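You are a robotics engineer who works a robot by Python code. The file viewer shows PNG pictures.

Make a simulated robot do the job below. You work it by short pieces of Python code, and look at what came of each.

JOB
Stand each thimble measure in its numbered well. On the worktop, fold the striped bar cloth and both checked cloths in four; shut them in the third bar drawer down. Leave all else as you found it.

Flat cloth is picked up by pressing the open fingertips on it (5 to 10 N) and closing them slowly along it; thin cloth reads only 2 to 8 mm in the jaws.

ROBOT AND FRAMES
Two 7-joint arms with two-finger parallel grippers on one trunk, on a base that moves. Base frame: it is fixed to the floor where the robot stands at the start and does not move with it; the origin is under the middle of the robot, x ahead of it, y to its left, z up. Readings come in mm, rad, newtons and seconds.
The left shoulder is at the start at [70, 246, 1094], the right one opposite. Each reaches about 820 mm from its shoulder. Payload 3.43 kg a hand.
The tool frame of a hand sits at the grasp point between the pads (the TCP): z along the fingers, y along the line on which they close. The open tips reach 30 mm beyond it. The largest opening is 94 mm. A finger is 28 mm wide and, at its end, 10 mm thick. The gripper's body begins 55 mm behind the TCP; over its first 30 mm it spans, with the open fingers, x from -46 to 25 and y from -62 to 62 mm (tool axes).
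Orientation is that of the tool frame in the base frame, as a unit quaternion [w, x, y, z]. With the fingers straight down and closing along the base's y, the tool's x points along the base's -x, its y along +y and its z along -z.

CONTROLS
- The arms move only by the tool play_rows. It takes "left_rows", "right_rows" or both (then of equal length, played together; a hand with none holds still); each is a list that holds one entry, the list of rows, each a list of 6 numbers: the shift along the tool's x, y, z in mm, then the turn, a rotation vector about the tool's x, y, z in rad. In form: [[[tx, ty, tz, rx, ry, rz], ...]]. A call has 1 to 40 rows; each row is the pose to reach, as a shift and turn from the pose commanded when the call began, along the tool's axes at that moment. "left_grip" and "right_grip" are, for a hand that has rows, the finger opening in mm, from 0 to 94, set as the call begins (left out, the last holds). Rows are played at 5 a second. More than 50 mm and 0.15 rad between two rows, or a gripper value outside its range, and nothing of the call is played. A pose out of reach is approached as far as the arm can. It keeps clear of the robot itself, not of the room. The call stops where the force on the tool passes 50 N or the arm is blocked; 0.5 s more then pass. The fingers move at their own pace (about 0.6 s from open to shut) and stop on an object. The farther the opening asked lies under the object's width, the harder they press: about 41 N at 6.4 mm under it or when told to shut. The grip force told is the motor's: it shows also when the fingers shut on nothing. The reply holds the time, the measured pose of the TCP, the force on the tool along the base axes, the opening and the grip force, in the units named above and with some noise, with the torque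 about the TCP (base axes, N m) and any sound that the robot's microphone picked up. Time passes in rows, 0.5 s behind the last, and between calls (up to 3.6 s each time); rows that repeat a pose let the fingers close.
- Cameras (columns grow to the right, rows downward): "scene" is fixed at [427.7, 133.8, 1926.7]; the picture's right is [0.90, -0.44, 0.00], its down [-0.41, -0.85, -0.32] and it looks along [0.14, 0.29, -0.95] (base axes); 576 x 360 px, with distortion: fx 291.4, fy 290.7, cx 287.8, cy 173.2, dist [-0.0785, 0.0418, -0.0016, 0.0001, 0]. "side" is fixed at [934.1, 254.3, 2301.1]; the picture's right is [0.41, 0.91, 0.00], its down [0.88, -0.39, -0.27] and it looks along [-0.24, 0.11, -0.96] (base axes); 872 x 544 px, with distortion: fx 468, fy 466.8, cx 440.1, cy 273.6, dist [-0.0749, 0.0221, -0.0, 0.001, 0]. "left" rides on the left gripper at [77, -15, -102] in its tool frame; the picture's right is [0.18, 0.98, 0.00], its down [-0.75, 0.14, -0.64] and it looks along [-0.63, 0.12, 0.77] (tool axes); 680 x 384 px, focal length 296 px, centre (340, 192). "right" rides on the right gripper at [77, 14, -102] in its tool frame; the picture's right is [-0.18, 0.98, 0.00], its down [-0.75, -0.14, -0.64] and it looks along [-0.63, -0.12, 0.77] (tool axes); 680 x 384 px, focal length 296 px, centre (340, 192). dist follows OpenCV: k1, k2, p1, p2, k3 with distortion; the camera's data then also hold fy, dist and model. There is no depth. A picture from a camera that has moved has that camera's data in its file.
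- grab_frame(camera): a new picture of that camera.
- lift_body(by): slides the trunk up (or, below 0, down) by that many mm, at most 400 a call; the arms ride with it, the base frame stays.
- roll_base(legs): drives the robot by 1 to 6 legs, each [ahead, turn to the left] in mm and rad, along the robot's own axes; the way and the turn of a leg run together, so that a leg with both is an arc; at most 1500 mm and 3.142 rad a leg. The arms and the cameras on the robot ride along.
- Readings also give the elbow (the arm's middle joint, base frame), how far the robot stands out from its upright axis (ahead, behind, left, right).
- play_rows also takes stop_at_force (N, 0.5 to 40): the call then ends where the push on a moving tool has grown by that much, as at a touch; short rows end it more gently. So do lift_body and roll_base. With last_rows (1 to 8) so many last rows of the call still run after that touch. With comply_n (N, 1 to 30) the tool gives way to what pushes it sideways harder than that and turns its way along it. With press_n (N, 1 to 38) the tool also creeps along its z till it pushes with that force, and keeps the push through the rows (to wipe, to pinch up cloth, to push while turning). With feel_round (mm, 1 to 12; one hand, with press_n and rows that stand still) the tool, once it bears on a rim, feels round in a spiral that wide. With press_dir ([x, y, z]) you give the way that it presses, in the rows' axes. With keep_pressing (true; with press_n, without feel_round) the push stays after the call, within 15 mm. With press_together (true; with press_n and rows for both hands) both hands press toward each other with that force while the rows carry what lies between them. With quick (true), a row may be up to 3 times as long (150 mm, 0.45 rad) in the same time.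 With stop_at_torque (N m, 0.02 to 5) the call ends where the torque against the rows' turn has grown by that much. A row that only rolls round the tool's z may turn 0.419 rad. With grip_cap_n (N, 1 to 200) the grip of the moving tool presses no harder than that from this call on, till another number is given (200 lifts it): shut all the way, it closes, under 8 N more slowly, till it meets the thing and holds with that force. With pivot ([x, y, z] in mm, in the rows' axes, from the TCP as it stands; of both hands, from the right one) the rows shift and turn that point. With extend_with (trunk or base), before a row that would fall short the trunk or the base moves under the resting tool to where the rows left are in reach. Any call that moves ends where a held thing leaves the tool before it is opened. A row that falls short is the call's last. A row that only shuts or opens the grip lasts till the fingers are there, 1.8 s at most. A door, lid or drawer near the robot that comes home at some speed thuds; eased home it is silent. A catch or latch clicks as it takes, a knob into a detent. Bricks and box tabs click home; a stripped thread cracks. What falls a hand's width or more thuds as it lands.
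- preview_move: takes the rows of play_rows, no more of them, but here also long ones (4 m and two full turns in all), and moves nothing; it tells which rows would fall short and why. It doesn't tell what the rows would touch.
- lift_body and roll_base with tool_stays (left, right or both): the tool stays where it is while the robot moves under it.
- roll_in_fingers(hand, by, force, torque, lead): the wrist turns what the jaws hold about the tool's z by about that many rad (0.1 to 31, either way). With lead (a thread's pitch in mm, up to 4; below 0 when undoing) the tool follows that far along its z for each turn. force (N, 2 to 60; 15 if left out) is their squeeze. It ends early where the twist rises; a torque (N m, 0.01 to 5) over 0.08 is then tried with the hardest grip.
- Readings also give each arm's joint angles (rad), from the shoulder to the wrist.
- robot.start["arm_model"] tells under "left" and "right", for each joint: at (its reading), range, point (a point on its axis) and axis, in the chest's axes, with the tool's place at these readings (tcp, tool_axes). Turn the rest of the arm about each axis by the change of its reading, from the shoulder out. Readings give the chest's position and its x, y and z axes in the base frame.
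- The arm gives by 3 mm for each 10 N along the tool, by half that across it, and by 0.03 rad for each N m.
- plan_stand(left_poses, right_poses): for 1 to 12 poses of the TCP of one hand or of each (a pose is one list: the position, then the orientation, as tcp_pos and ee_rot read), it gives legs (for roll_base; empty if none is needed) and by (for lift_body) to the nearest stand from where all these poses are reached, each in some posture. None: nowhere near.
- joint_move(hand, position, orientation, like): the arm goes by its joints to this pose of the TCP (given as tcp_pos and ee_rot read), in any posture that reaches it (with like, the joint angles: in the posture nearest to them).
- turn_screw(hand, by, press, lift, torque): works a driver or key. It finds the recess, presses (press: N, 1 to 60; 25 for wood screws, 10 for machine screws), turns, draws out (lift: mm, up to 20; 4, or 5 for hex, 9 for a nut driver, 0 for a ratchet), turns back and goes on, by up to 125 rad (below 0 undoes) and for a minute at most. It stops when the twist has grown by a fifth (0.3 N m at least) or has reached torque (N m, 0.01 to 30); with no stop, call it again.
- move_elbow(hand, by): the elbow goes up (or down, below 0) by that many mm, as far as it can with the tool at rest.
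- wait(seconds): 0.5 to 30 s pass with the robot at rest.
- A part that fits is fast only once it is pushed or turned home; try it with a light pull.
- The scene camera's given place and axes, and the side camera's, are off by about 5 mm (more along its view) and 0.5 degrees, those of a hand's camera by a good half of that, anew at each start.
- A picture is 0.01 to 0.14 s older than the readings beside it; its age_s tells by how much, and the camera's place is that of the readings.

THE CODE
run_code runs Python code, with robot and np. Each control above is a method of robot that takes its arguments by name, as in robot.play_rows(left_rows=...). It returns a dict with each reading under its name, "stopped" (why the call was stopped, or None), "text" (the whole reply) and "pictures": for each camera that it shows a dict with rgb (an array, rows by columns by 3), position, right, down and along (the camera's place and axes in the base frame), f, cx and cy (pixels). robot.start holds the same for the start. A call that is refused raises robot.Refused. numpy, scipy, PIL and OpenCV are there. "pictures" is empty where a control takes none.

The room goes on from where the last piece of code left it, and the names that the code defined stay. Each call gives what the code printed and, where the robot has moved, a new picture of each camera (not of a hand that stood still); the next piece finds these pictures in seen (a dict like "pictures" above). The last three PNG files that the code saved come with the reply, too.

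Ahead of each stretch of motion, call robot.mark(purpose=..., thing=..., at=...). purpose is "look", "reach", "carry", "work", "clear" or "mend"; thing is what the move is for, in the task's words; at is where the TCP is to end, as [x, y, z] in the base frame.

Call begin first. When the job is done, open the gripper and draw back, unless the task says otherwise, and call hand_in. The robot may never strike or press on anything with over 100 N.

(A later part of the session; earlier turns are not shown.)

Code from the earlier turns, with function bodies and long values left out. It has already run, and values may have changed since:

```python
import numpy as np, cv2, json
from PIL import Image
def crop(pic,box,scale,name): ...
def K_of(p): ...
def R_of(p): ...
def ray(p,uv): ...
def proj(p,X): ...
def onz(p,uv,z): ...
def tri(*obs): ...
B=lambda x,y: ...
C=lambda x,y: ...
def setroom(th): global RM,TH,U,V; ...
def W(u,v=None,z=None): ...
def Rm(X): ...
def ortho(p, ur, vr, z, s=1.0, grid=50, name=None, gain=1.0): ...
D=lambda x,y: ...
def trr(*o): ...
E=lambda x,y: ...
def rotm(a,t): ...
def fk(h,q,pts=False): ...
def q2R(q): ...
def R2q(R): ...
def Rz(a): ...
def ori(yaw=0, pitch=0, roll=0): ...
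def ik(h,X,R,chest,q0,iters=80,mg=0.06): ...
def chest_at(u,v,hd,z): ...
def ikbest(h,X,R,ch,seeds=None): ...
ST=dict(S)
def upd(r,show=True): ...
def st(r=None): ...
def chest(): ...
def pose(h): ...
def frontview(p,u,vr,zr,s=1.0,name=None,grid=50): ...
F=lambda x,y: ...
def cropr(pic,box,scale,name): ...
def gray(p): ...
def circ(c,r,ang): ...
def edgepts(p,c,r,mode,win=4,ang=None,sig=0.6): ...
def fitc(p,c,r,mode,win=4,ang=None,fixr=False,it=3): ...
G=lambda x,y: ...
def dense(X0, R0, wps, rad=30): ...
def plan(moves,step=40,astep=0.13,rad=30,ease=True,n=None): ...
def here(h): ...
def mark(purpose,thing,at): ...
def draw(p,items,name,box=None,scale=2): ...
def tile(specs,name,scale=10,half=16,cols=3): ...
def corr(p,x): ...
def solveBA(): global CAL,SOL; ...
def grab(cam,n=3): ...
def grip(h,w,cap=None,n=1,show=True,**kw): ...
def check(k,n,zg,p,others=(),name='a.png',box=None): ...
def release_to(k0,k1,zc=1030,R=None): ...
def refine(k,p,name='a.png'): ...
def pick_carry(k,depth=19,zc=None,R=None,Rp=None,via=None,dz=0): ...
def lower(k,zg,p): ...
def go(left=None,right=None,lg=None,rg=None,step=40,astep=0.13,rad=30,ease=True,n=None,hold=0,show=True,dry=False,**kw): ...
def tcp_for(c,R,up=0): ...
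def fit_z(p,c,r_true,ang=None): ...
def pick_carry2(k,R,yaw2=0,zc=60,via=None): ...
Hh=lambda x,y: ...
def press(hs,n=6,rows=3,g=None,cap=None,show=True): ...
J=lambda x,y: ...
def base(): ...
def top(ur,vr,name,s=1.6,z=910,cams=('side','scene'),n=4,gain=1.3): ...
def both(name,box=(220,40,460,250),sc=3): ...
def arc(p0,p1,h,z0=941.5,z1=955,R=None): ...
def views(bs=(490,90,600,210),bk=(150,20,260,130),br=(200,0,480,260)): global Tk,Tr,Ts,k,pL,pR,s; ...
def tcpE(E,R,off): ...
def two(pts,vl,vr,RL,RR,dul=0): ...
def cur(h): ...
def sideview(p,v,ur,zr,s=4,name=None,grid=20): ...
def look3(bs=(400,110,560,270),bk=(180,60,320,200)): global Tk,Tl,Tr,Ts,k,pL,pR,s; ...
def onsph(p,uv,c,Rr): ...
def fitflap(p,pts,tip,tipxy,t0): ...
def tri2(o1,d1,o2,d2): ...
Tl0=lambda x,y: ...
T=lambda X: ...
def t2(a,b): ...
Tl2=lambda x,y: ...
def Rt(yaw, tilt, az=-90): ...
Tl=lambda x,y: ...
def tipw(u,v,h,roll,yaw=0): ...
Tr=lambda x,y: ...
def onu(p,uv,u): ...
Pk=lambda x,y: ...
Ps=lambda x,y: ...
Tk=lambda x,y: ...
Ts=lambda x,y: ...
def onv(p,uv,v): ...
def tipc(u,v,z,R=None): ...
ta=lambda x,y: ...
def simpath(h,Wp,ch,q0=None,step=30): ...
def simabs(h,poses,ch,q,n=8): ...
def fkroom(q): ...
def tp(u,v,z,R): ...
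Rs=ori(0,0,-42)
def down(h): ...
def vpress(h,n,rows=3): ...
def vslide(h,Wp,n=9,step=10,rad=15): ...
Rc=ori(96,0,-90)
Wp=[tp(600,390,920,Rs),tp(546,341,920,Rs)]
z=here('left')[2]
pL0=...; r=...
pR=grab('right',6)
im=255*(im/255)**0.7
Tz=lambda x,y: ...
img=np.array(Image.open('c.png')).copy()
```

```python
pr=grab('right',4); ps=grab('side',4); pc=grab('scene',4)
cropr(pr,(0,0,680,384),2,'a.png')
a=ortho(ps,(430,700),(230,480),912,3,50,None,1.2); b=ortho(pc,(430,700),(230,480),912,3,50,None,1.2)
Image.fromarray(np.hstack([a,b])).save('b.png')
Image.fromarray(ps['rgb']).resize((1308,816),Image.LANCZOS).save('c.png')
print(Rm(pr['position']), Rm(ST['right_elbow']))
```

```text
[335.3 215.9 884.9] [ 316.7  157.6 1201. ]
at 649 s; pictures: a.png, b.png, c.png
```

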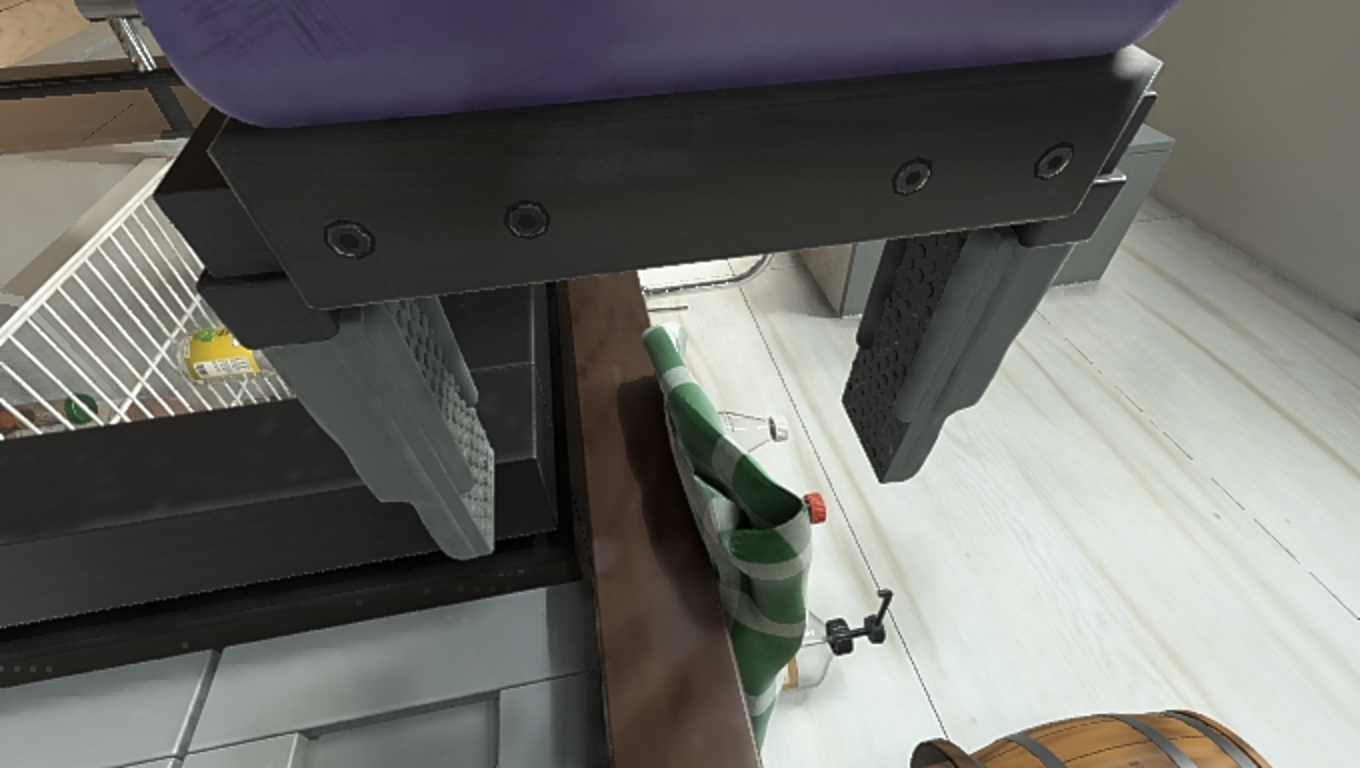

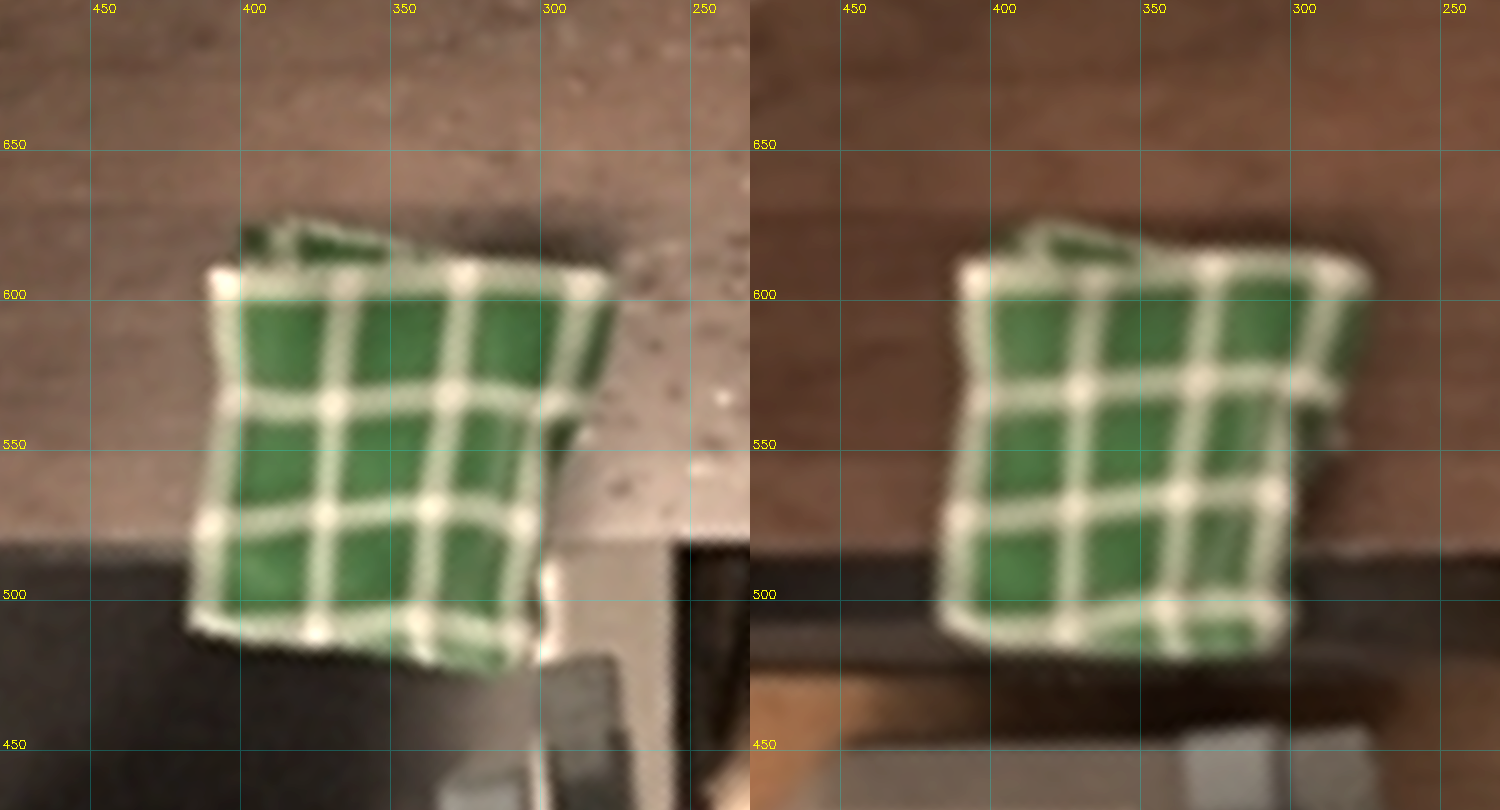

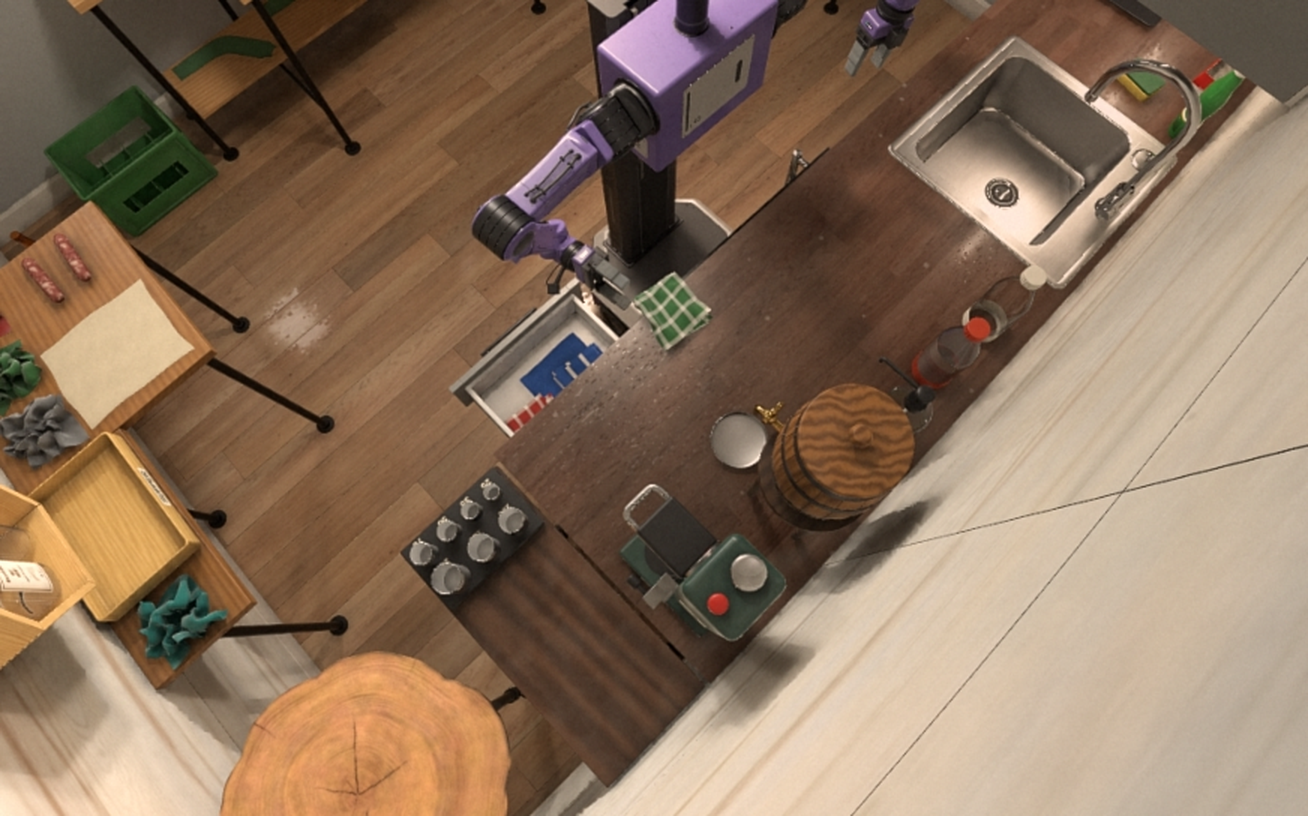

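```python
im=Image.fromarray(pr['rgb']).rotate(180).crop((290,140,440,384)).resize((900,1464),Image.BICUBIC)
a=np.array(im).astype(float); a=np.clip(255*(a/255)**0.7,0,255).astype(np.uint8)
Image.fromarray(a).save('a.png')
# candidate lines
def P(u,v,z):
    x,y=proj(pr,W((u,v,z))); return ((680-x-.5-290)*6,(384-y-.5-140)*6)
b=a.copy()
for u,col in ((520,(255,0,0)),(505,(255,255,0)),(490,(0,255,255))):
    pts=[P(u,v,908) for v in range(290,421,10)]
    for k,pq in enumerate(pts):
        cv2.circle(b,(int(pq[0]),int(pq[1])),3,col,-1)
        if k%2==1: cv2.putText(b,str(290+10*k),(int(pq[0])+4,int(pq[1])),0,0.5,col,1)
Image.fromarray(b).save('b.png')
```

```text
at 649 s; pictures: a.png, b.png
```

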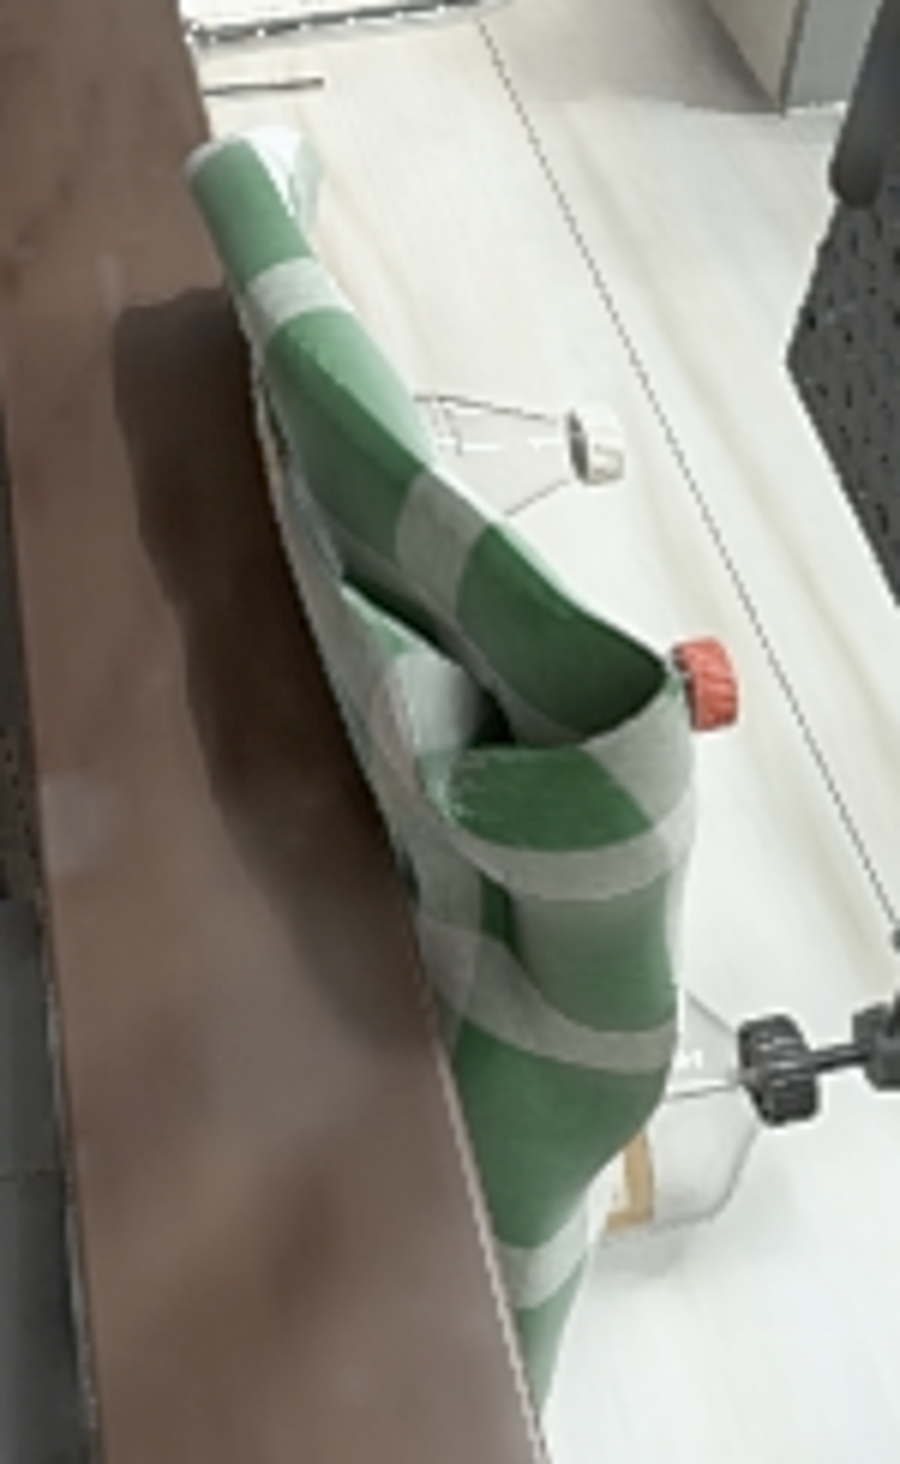

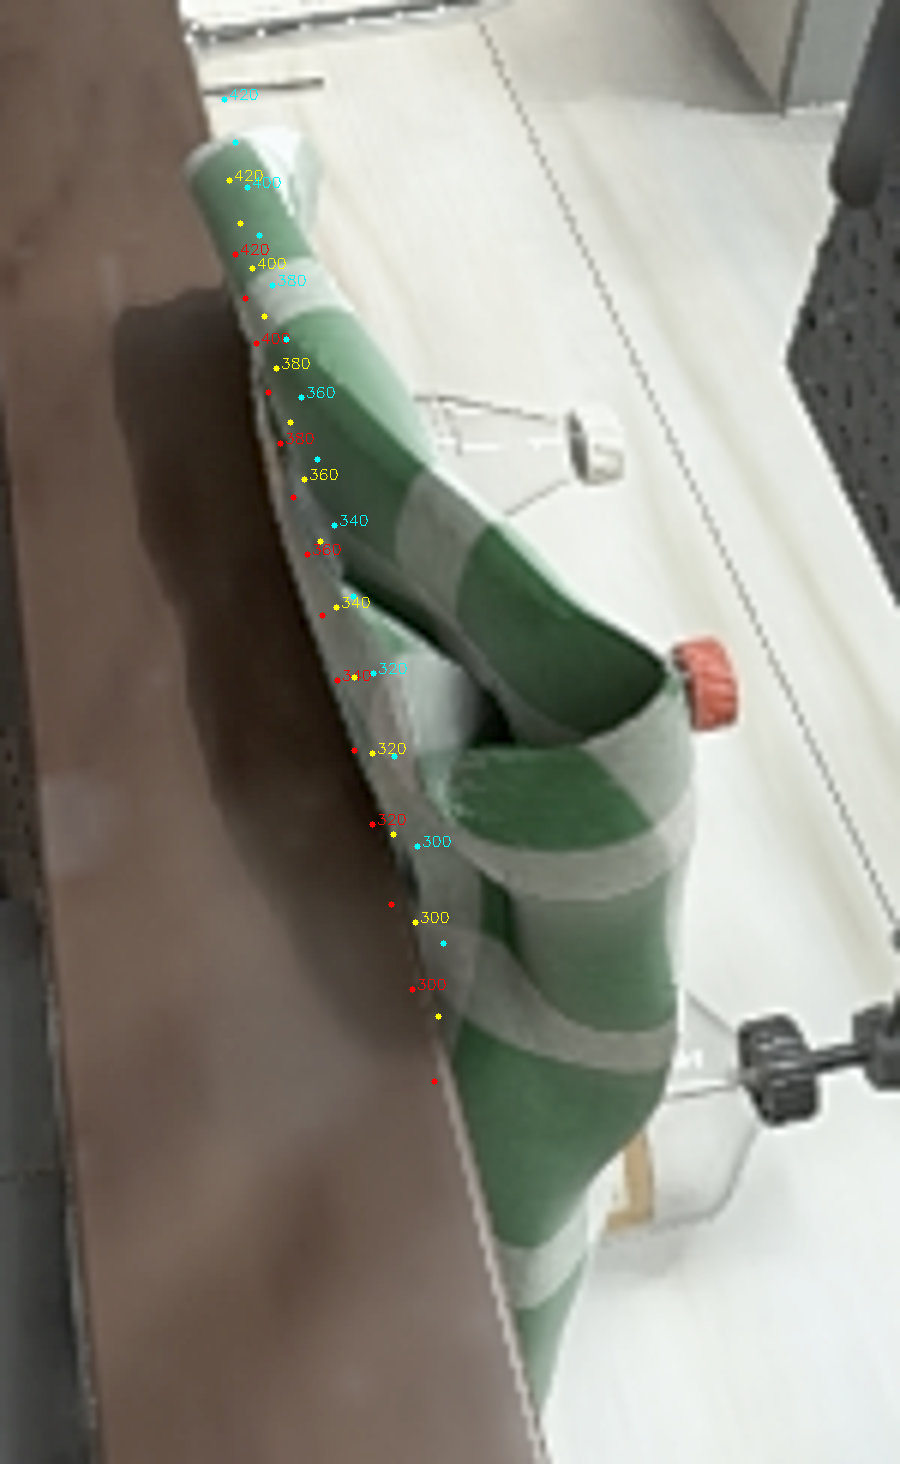

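```python
Rc=ori(98,0,-90)
path=[tp(470,327,916,Rc),tp(505,332.5,917,Rc),tp(515.5,334,917,Rc)]
r=go(right=path,dry=True)
r=go(right=path+[tp(515,334,911,Rc),tp(512,311,936,ori(100,0,-90)),tp(515,242,988,ori(102,0,-84)),tp(510,195,1048,ori(98,0,-66))],dry=True)
```

```text
every row is in reach
every row is in reach
at 649 s; pictures: scene, side
```

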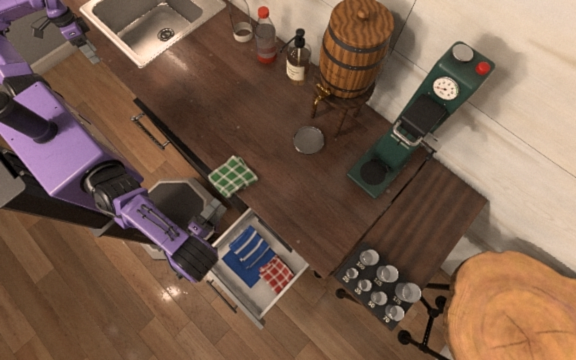

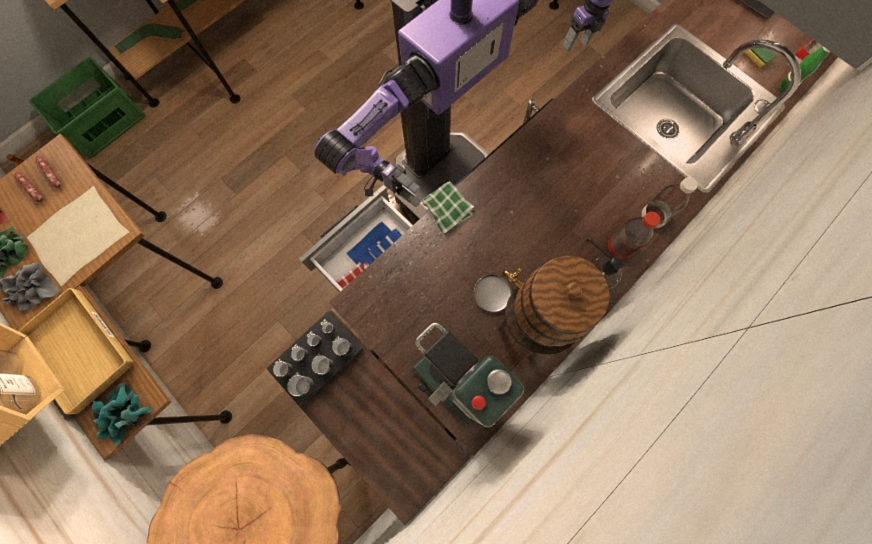

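```python
mark('reach','green checked cloth',path[-1][0])
r=go(right=path,rg=72,step=14,rad=10)
pr=grab('right',3)
cropr(pr,(100,0,560,300),3,'a.png')
print(Rm(ST['right_elbow']))
```

```text
t=651.2 | right [485.9 329.2 916.7] err 0.7 w=73.0 gf=0 F=[-0.1  3.6  3.4] 
[ 335.3  164.5 1221. ]
at 651 s; pictures: scene, right, side, a.png
```

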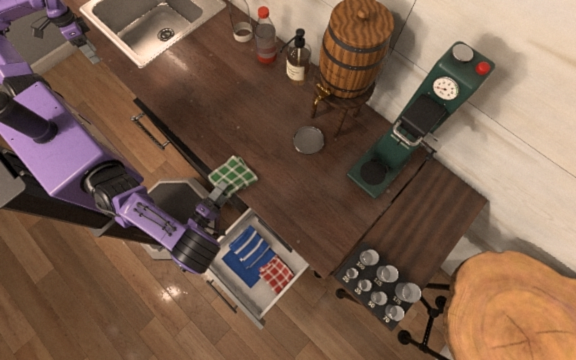

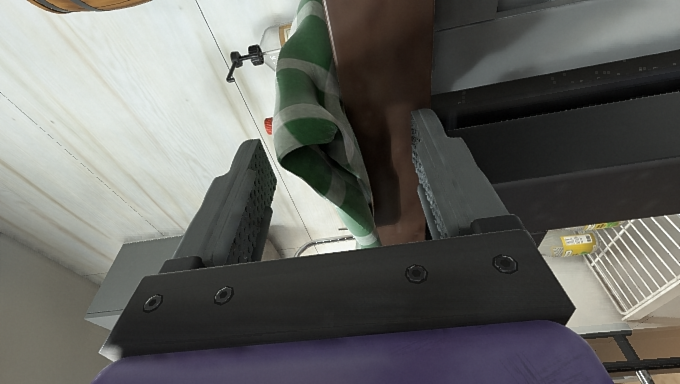

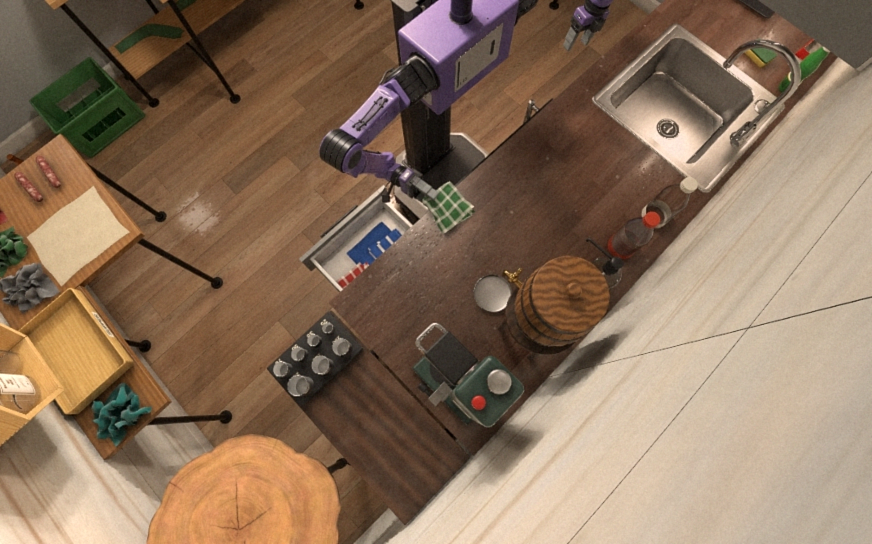

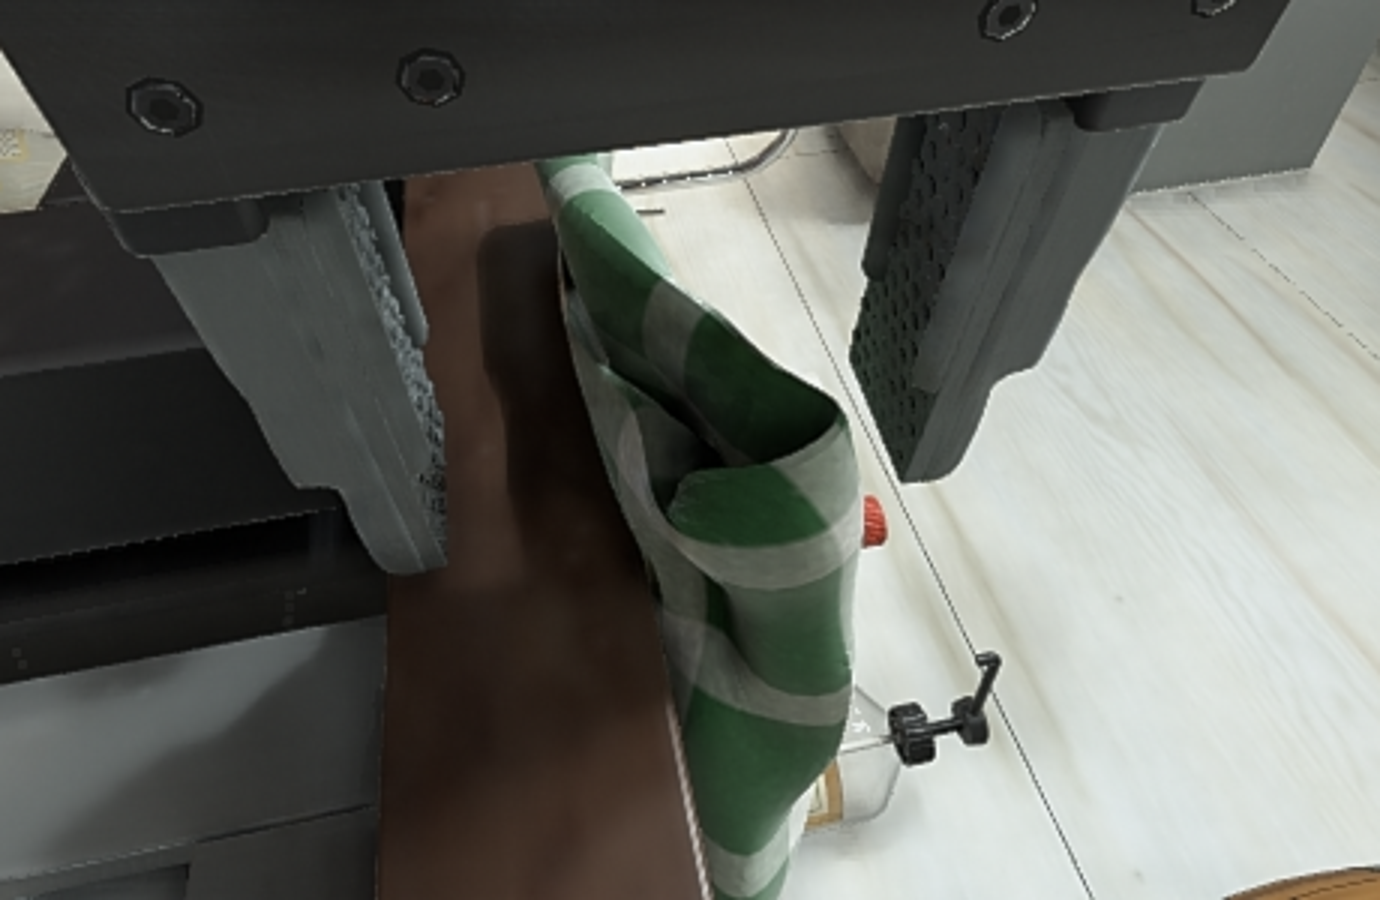

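```python
a=np.array(Image.open('a.png')).astype(float); a=np.clip(255*(a/255)**0.65,0,255).astype(np.uint8)
def P(u,v,z):
    x,y=proj(pr,W((u,v,z))); return (int((560-x-.5)*3),int((300-y-.5)*3))
for u,col in ((520,(255,0,0)),(510,(255,255,0)),(500,(0,255,255)),(490,(255,0,255))):
    for v in range(300,381,10):
        q=P(u,v,908); cv2.circle(a,q,2,col,-1)
        if u==490 or u==520: cv2.putText(a,str(v),(q[0]+(4 if u==490 else -34),q[1]),0,0.45,col,1)
Image.fromarray(a[150:750,450:950]).resize((1000,1200),Image.BICUBIC).save('b.png')
```

```text
at 651 s; pictures: b.png
```

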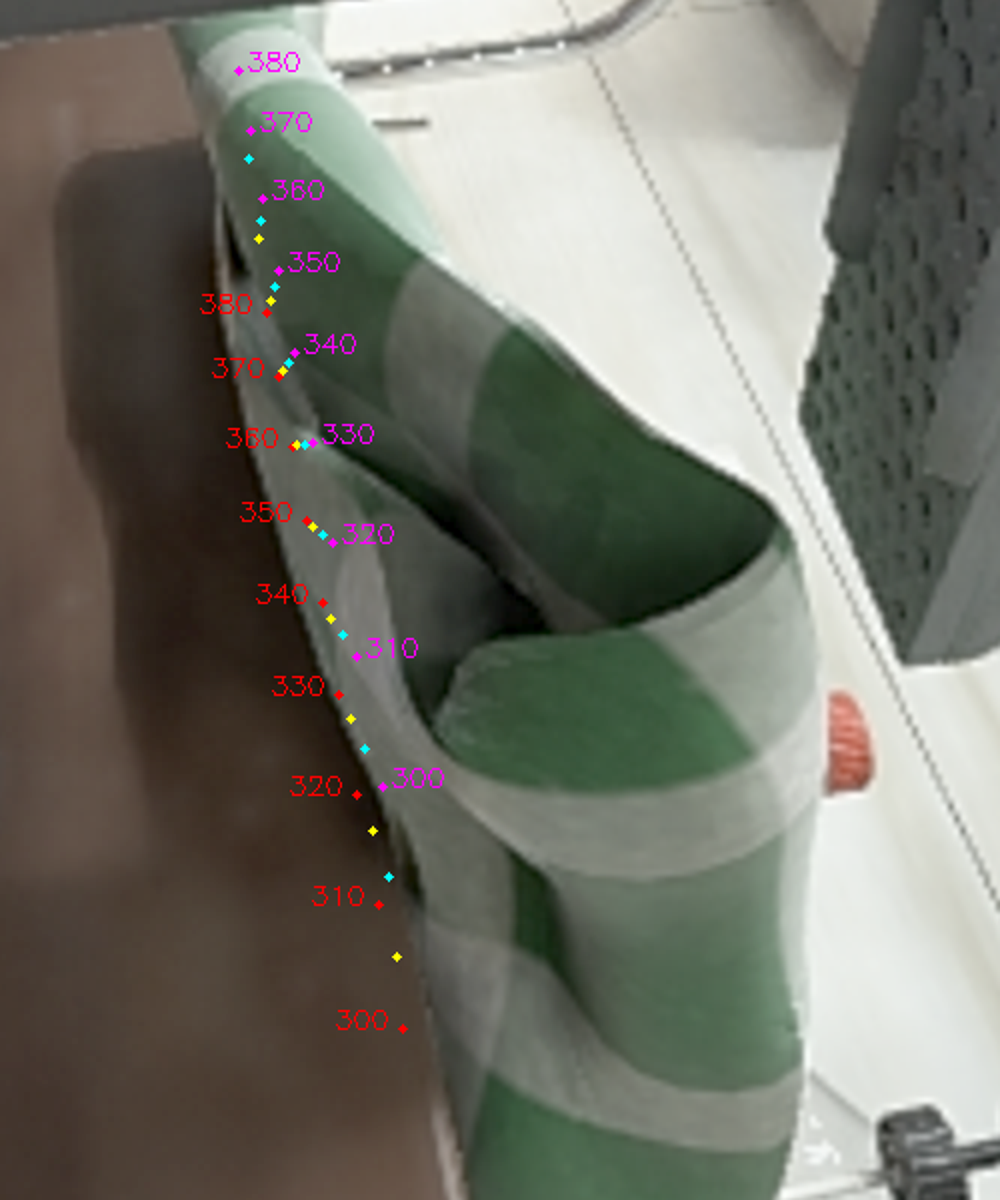

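```python
mark('reach','green checked cloth',tp(515,334,911,Rc)[0])
r=go(right=[tp(515.2,334,911,Rc)],rg=0,grip_cap_n=30,n=3,hold=5)
pr=grab('right',3)
cropr(pr,(100,0,560,300),3,'a.png')
```

```text
t=653.5 | right [485.7 329.4 911. ] err 0.5 w=6.7 gf=37 F=[0.5 3.7 4.5]
at 654 s; pictures: scene, right, side, a.png
```

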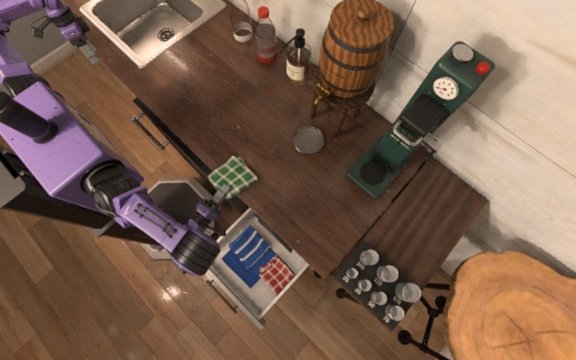

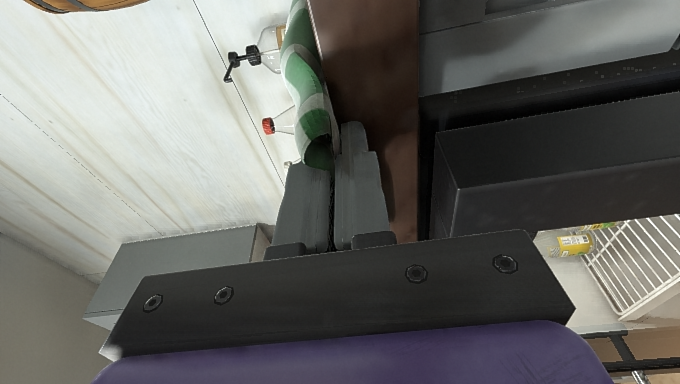

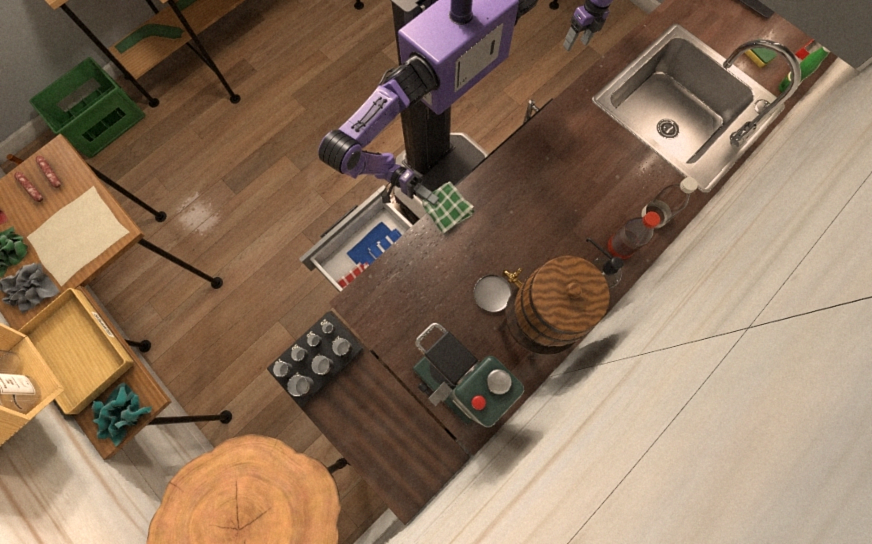

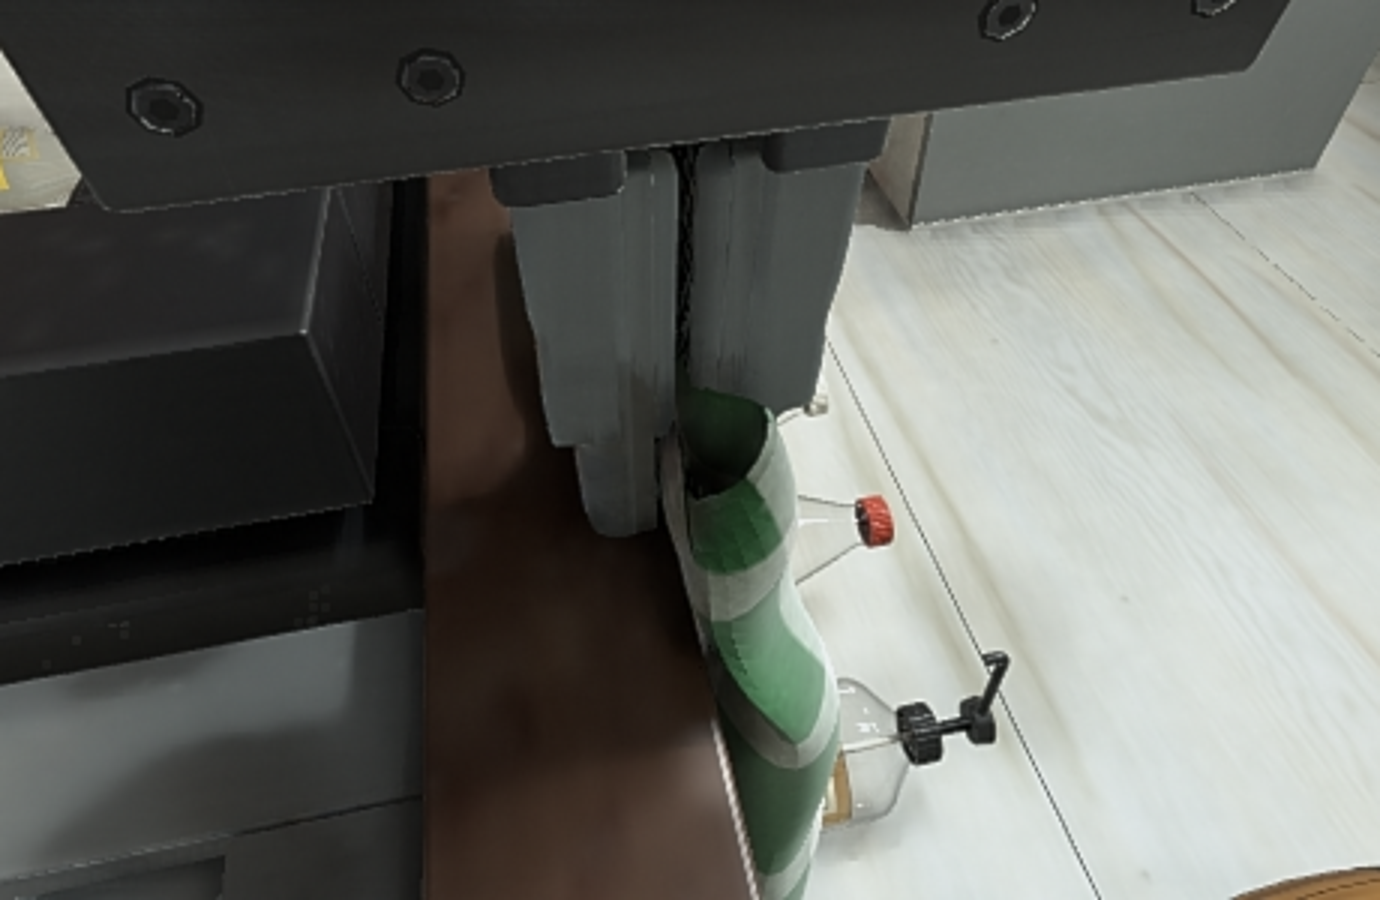

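```python
lp=[tp(512,311,936,ori(100,0,-90)),tp(515,242,988,ori(102,0,-84)),tp(510,195,1048,ori(98,0,-66))]
mark('carry','green checked cloth',lp[-1][0])
r=go(right=lp,step=20,rad=25)
print(Rm(ST['right_elbow']),np.round(ST['right_joint angles'],2))
pr=grab('right',3);ps=grab('side',3);pc=grab('scene',3)
cropr(pr,(0,0,680,384),2,'a.png')
x,y=proj(ps,W((520,195,1000)));crop(ps,(int(x-70),int(y-60),int(x+70),int(y+60)),6,'b.png')
x,y=proj(pc,W((520,195,1000)));crop(pc,(int(x-60),int(y-50),int(x+60),int(y+50)),7,'c.png')
```

```text
t=656.6 | right [ 483.7  190.3 1060. ] err 1.2 w=6.7 gf=35 F=[0.4 2.7 2.3] 
[ 470.   360.7 1362. ] [ 2.38  0.19 -1.41  2.41 -2.22  2.29 -1.94]
at 657 s; pictures: scene, right, side, a.png, b.png, c.png
```

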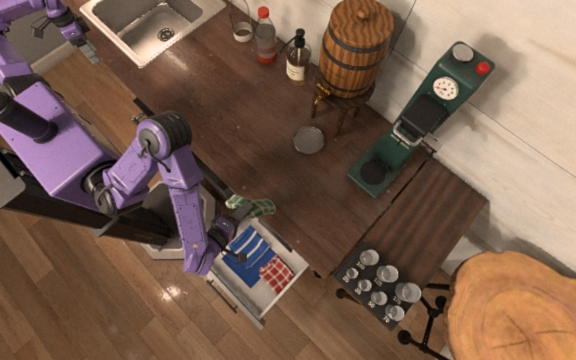

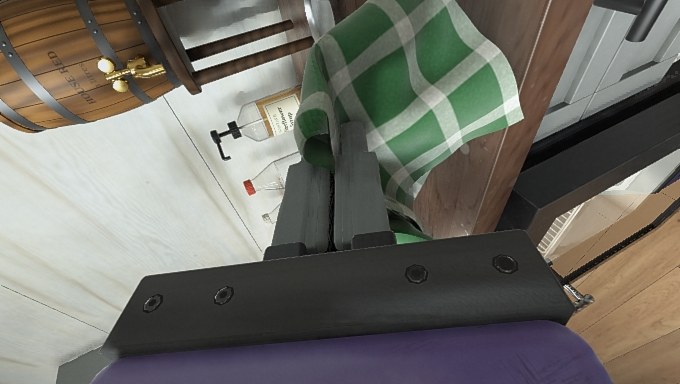

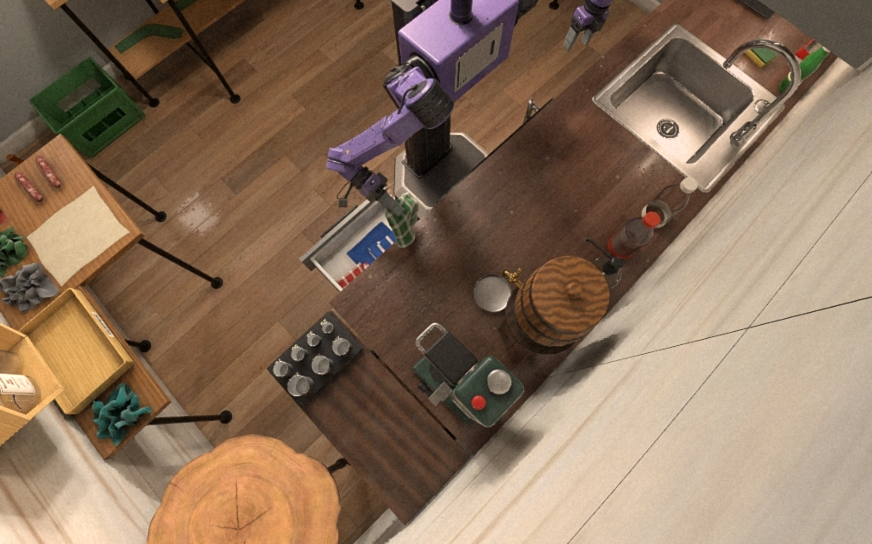

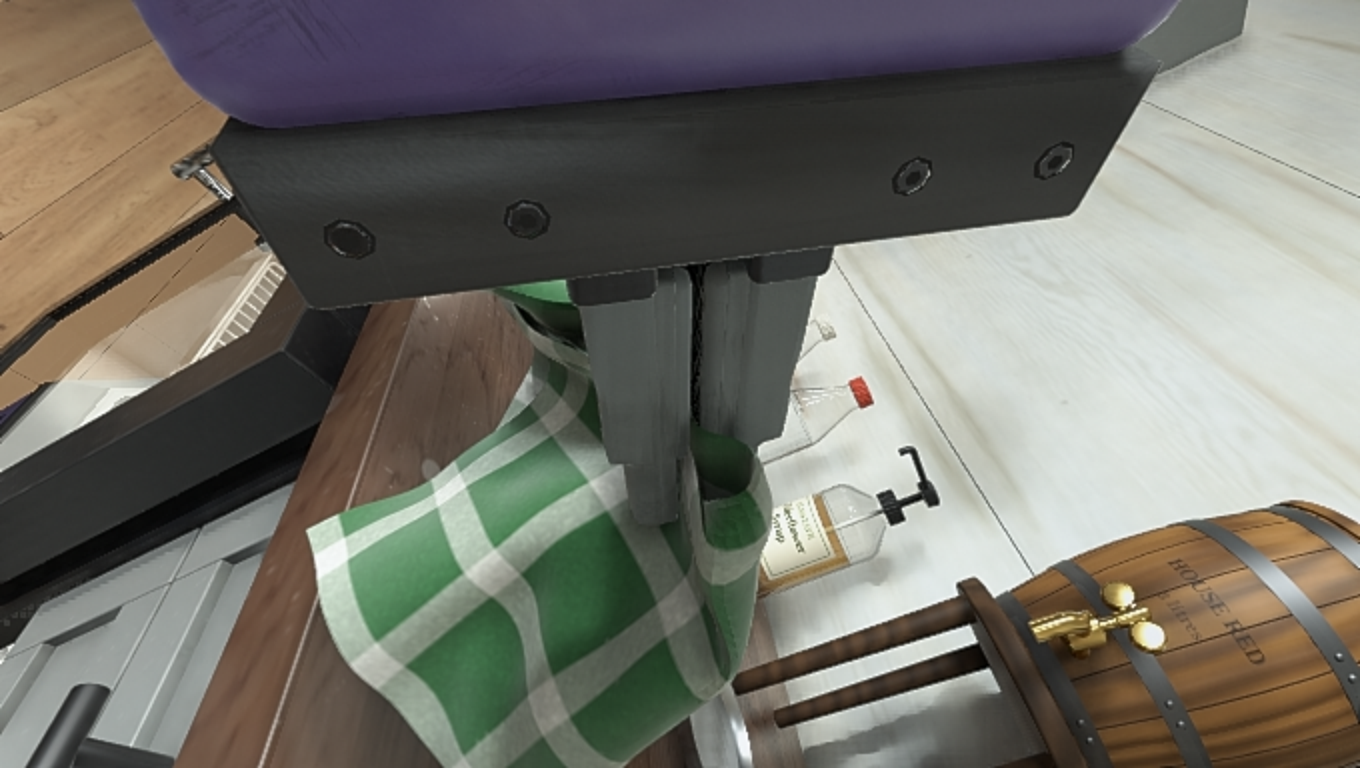

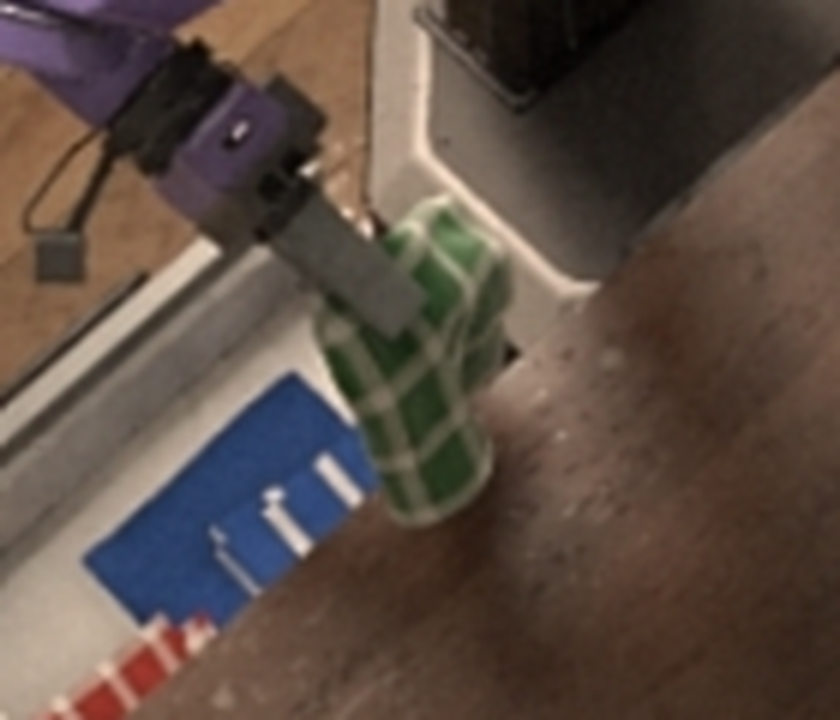

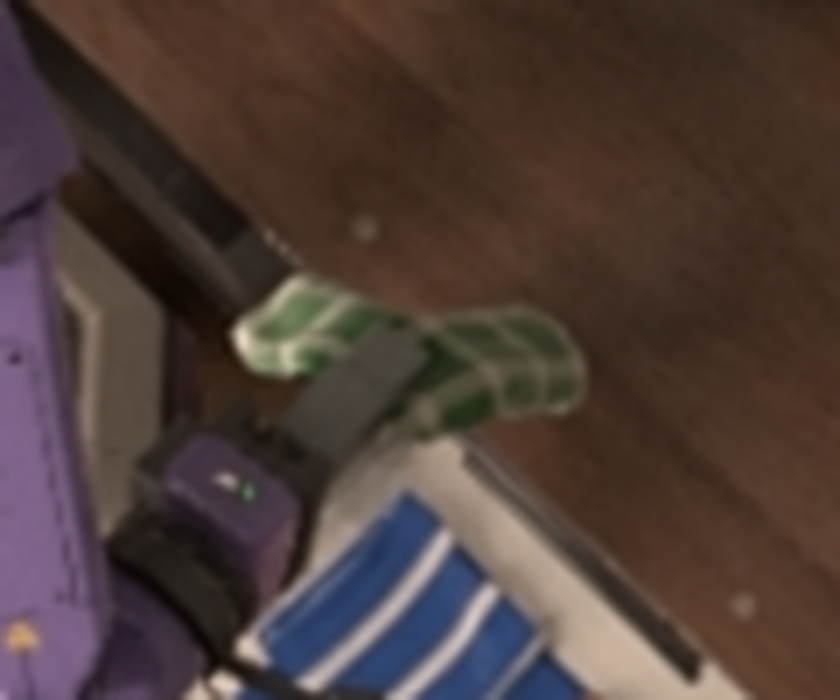

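```python
st()
print({k:(np.round(v,1) if not isinstance(v,(str,dict,type(None))) else None) for k,v in ST.items() if 'chest' in k or 'elbow' in k or 'trunk' in k})
Rl=ori(90,0,-33)
cp=[tp(510,195,1048,ori(98,0,-66)),tp(420,185,1040,ori(96,0,-60)),tp(400,188,850,ori(92,0,-45)),tp(410,188,690,ori(90,0,-36)),tp(420,188,620,Rl),tp(320,188,515,Rl)]
ch=chest_at(202,689,0,1164)
q=simabs('right',cp,ch,np.array(ST['right_joint angles']))
r=go(right=cp[1:],dry=True)
```

```text
t=656.6 stop=None
 left room [ 499.7  960.2 1144.8] w=60.5 gf=0 F=[ 0.5 -1.  -0.1] q=[ 2.59  1.51  1.17  2.36 -0.08 -2.32  1.57]
 right room [ 483.7  190.3 1060. ] w=6.7 gf=35 F=[0.4 2.7 2.3] q=[ 2.38  0.19 -1.41  2.41 -2.22  2.29 -1.94]
{'left_elbow': array([-145., 1252., 1196.]), 'right_elbow': array([ 313.,  503., 1362.]), 'trunk travel left (down, up)': array([-743.,   97.]), 'chest position': array([ -52.5,  716.3, 1163.2]), 'chest axes': array([[ 0.9,  0.4, -0. ],
       [-0.4,  0.9,  0. ],
       [ 0. , -0. ,  1. ]])}
[ 394.  182. 1055.] emax 0 elbow [ 429.7  316.9 1373.7] [ 2.49  0.34 -1.66  2.41 -2.47  2.23 -2.05]
[379. 187. 871.] emax 0 elbow [ 462.6  242.  1253.9] [ 2.07  0.67 -1.13  2.32 -1.85  1.86 -2.09]
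[392. 188. 714.] emax 0 elbow [ 445.3  208.9 1159.9] [ 1.69  0.88 -0.55  1.99 -1.4   1.41 -1.99]
[404. 188. 645.] emax 0 elbow [ 435.8  208.  1111.1] [ 1.43  0.92 -0.25  1.77 -1.27  1.23 -1.92]
[304. 188. 540.] emax 0 elbow [371.  236.1 984.6] [ 0.65  0.81  0.18  1.29 -1.25  1.39 -1.88]
every row is in reach
at 657 s; pictures: scene, side
```

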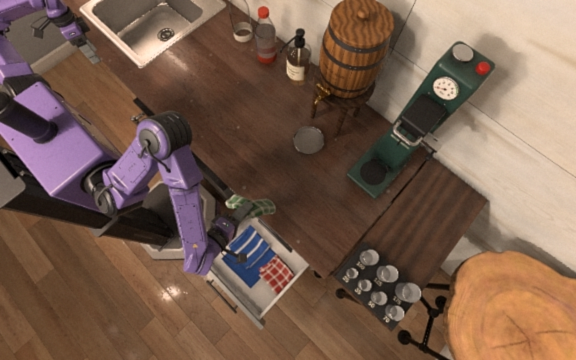

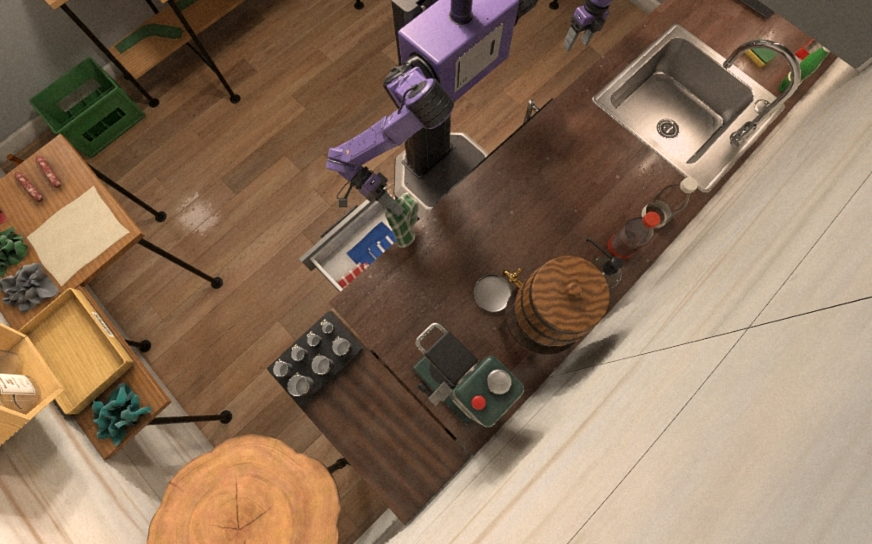

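```python
cp=[tp(410,185,1044,ori(96,0,-60)),tp(390,186,850,ori(92,0,-45)),tp(405,186,690,ori(90,0,-36))]
mark('carry','green checked cloth',cp[-1][0])
r=go(right=cp,step=30,rad=50)
print(Rm(ST['right_elbow']),np.round(ST['right_joint angles'],2))
pr=grab('right',3);ps=grab('side',3);pc=grab('scene',3)
cropr(pr,(0,0,680,384),2,'a.png')
x,y=proj(ps,W((400,150,600)));crop(ps,(int(x-70),int(y-60),int(x+70),int(y+60)),6,'b.png')
x,y=proj(pc,W((400,150,600)));crop(pc,(int(x-60),int(y-50),int(x+60),int(y+50)),7,'c.png')
```

```text
t=660.7 | right [387.1 185.7 714.2] err 0.4 w=6.7 gf=37 F=[0.4 1.8 1.3] 
[ 430.3  198.3 1166. ] [ 1.75  0.95 -0.58  1.99 -1.43  1.36 -1.99]
at 661 s; pictures: scene, right, side, a.png, b.png, c.png
```

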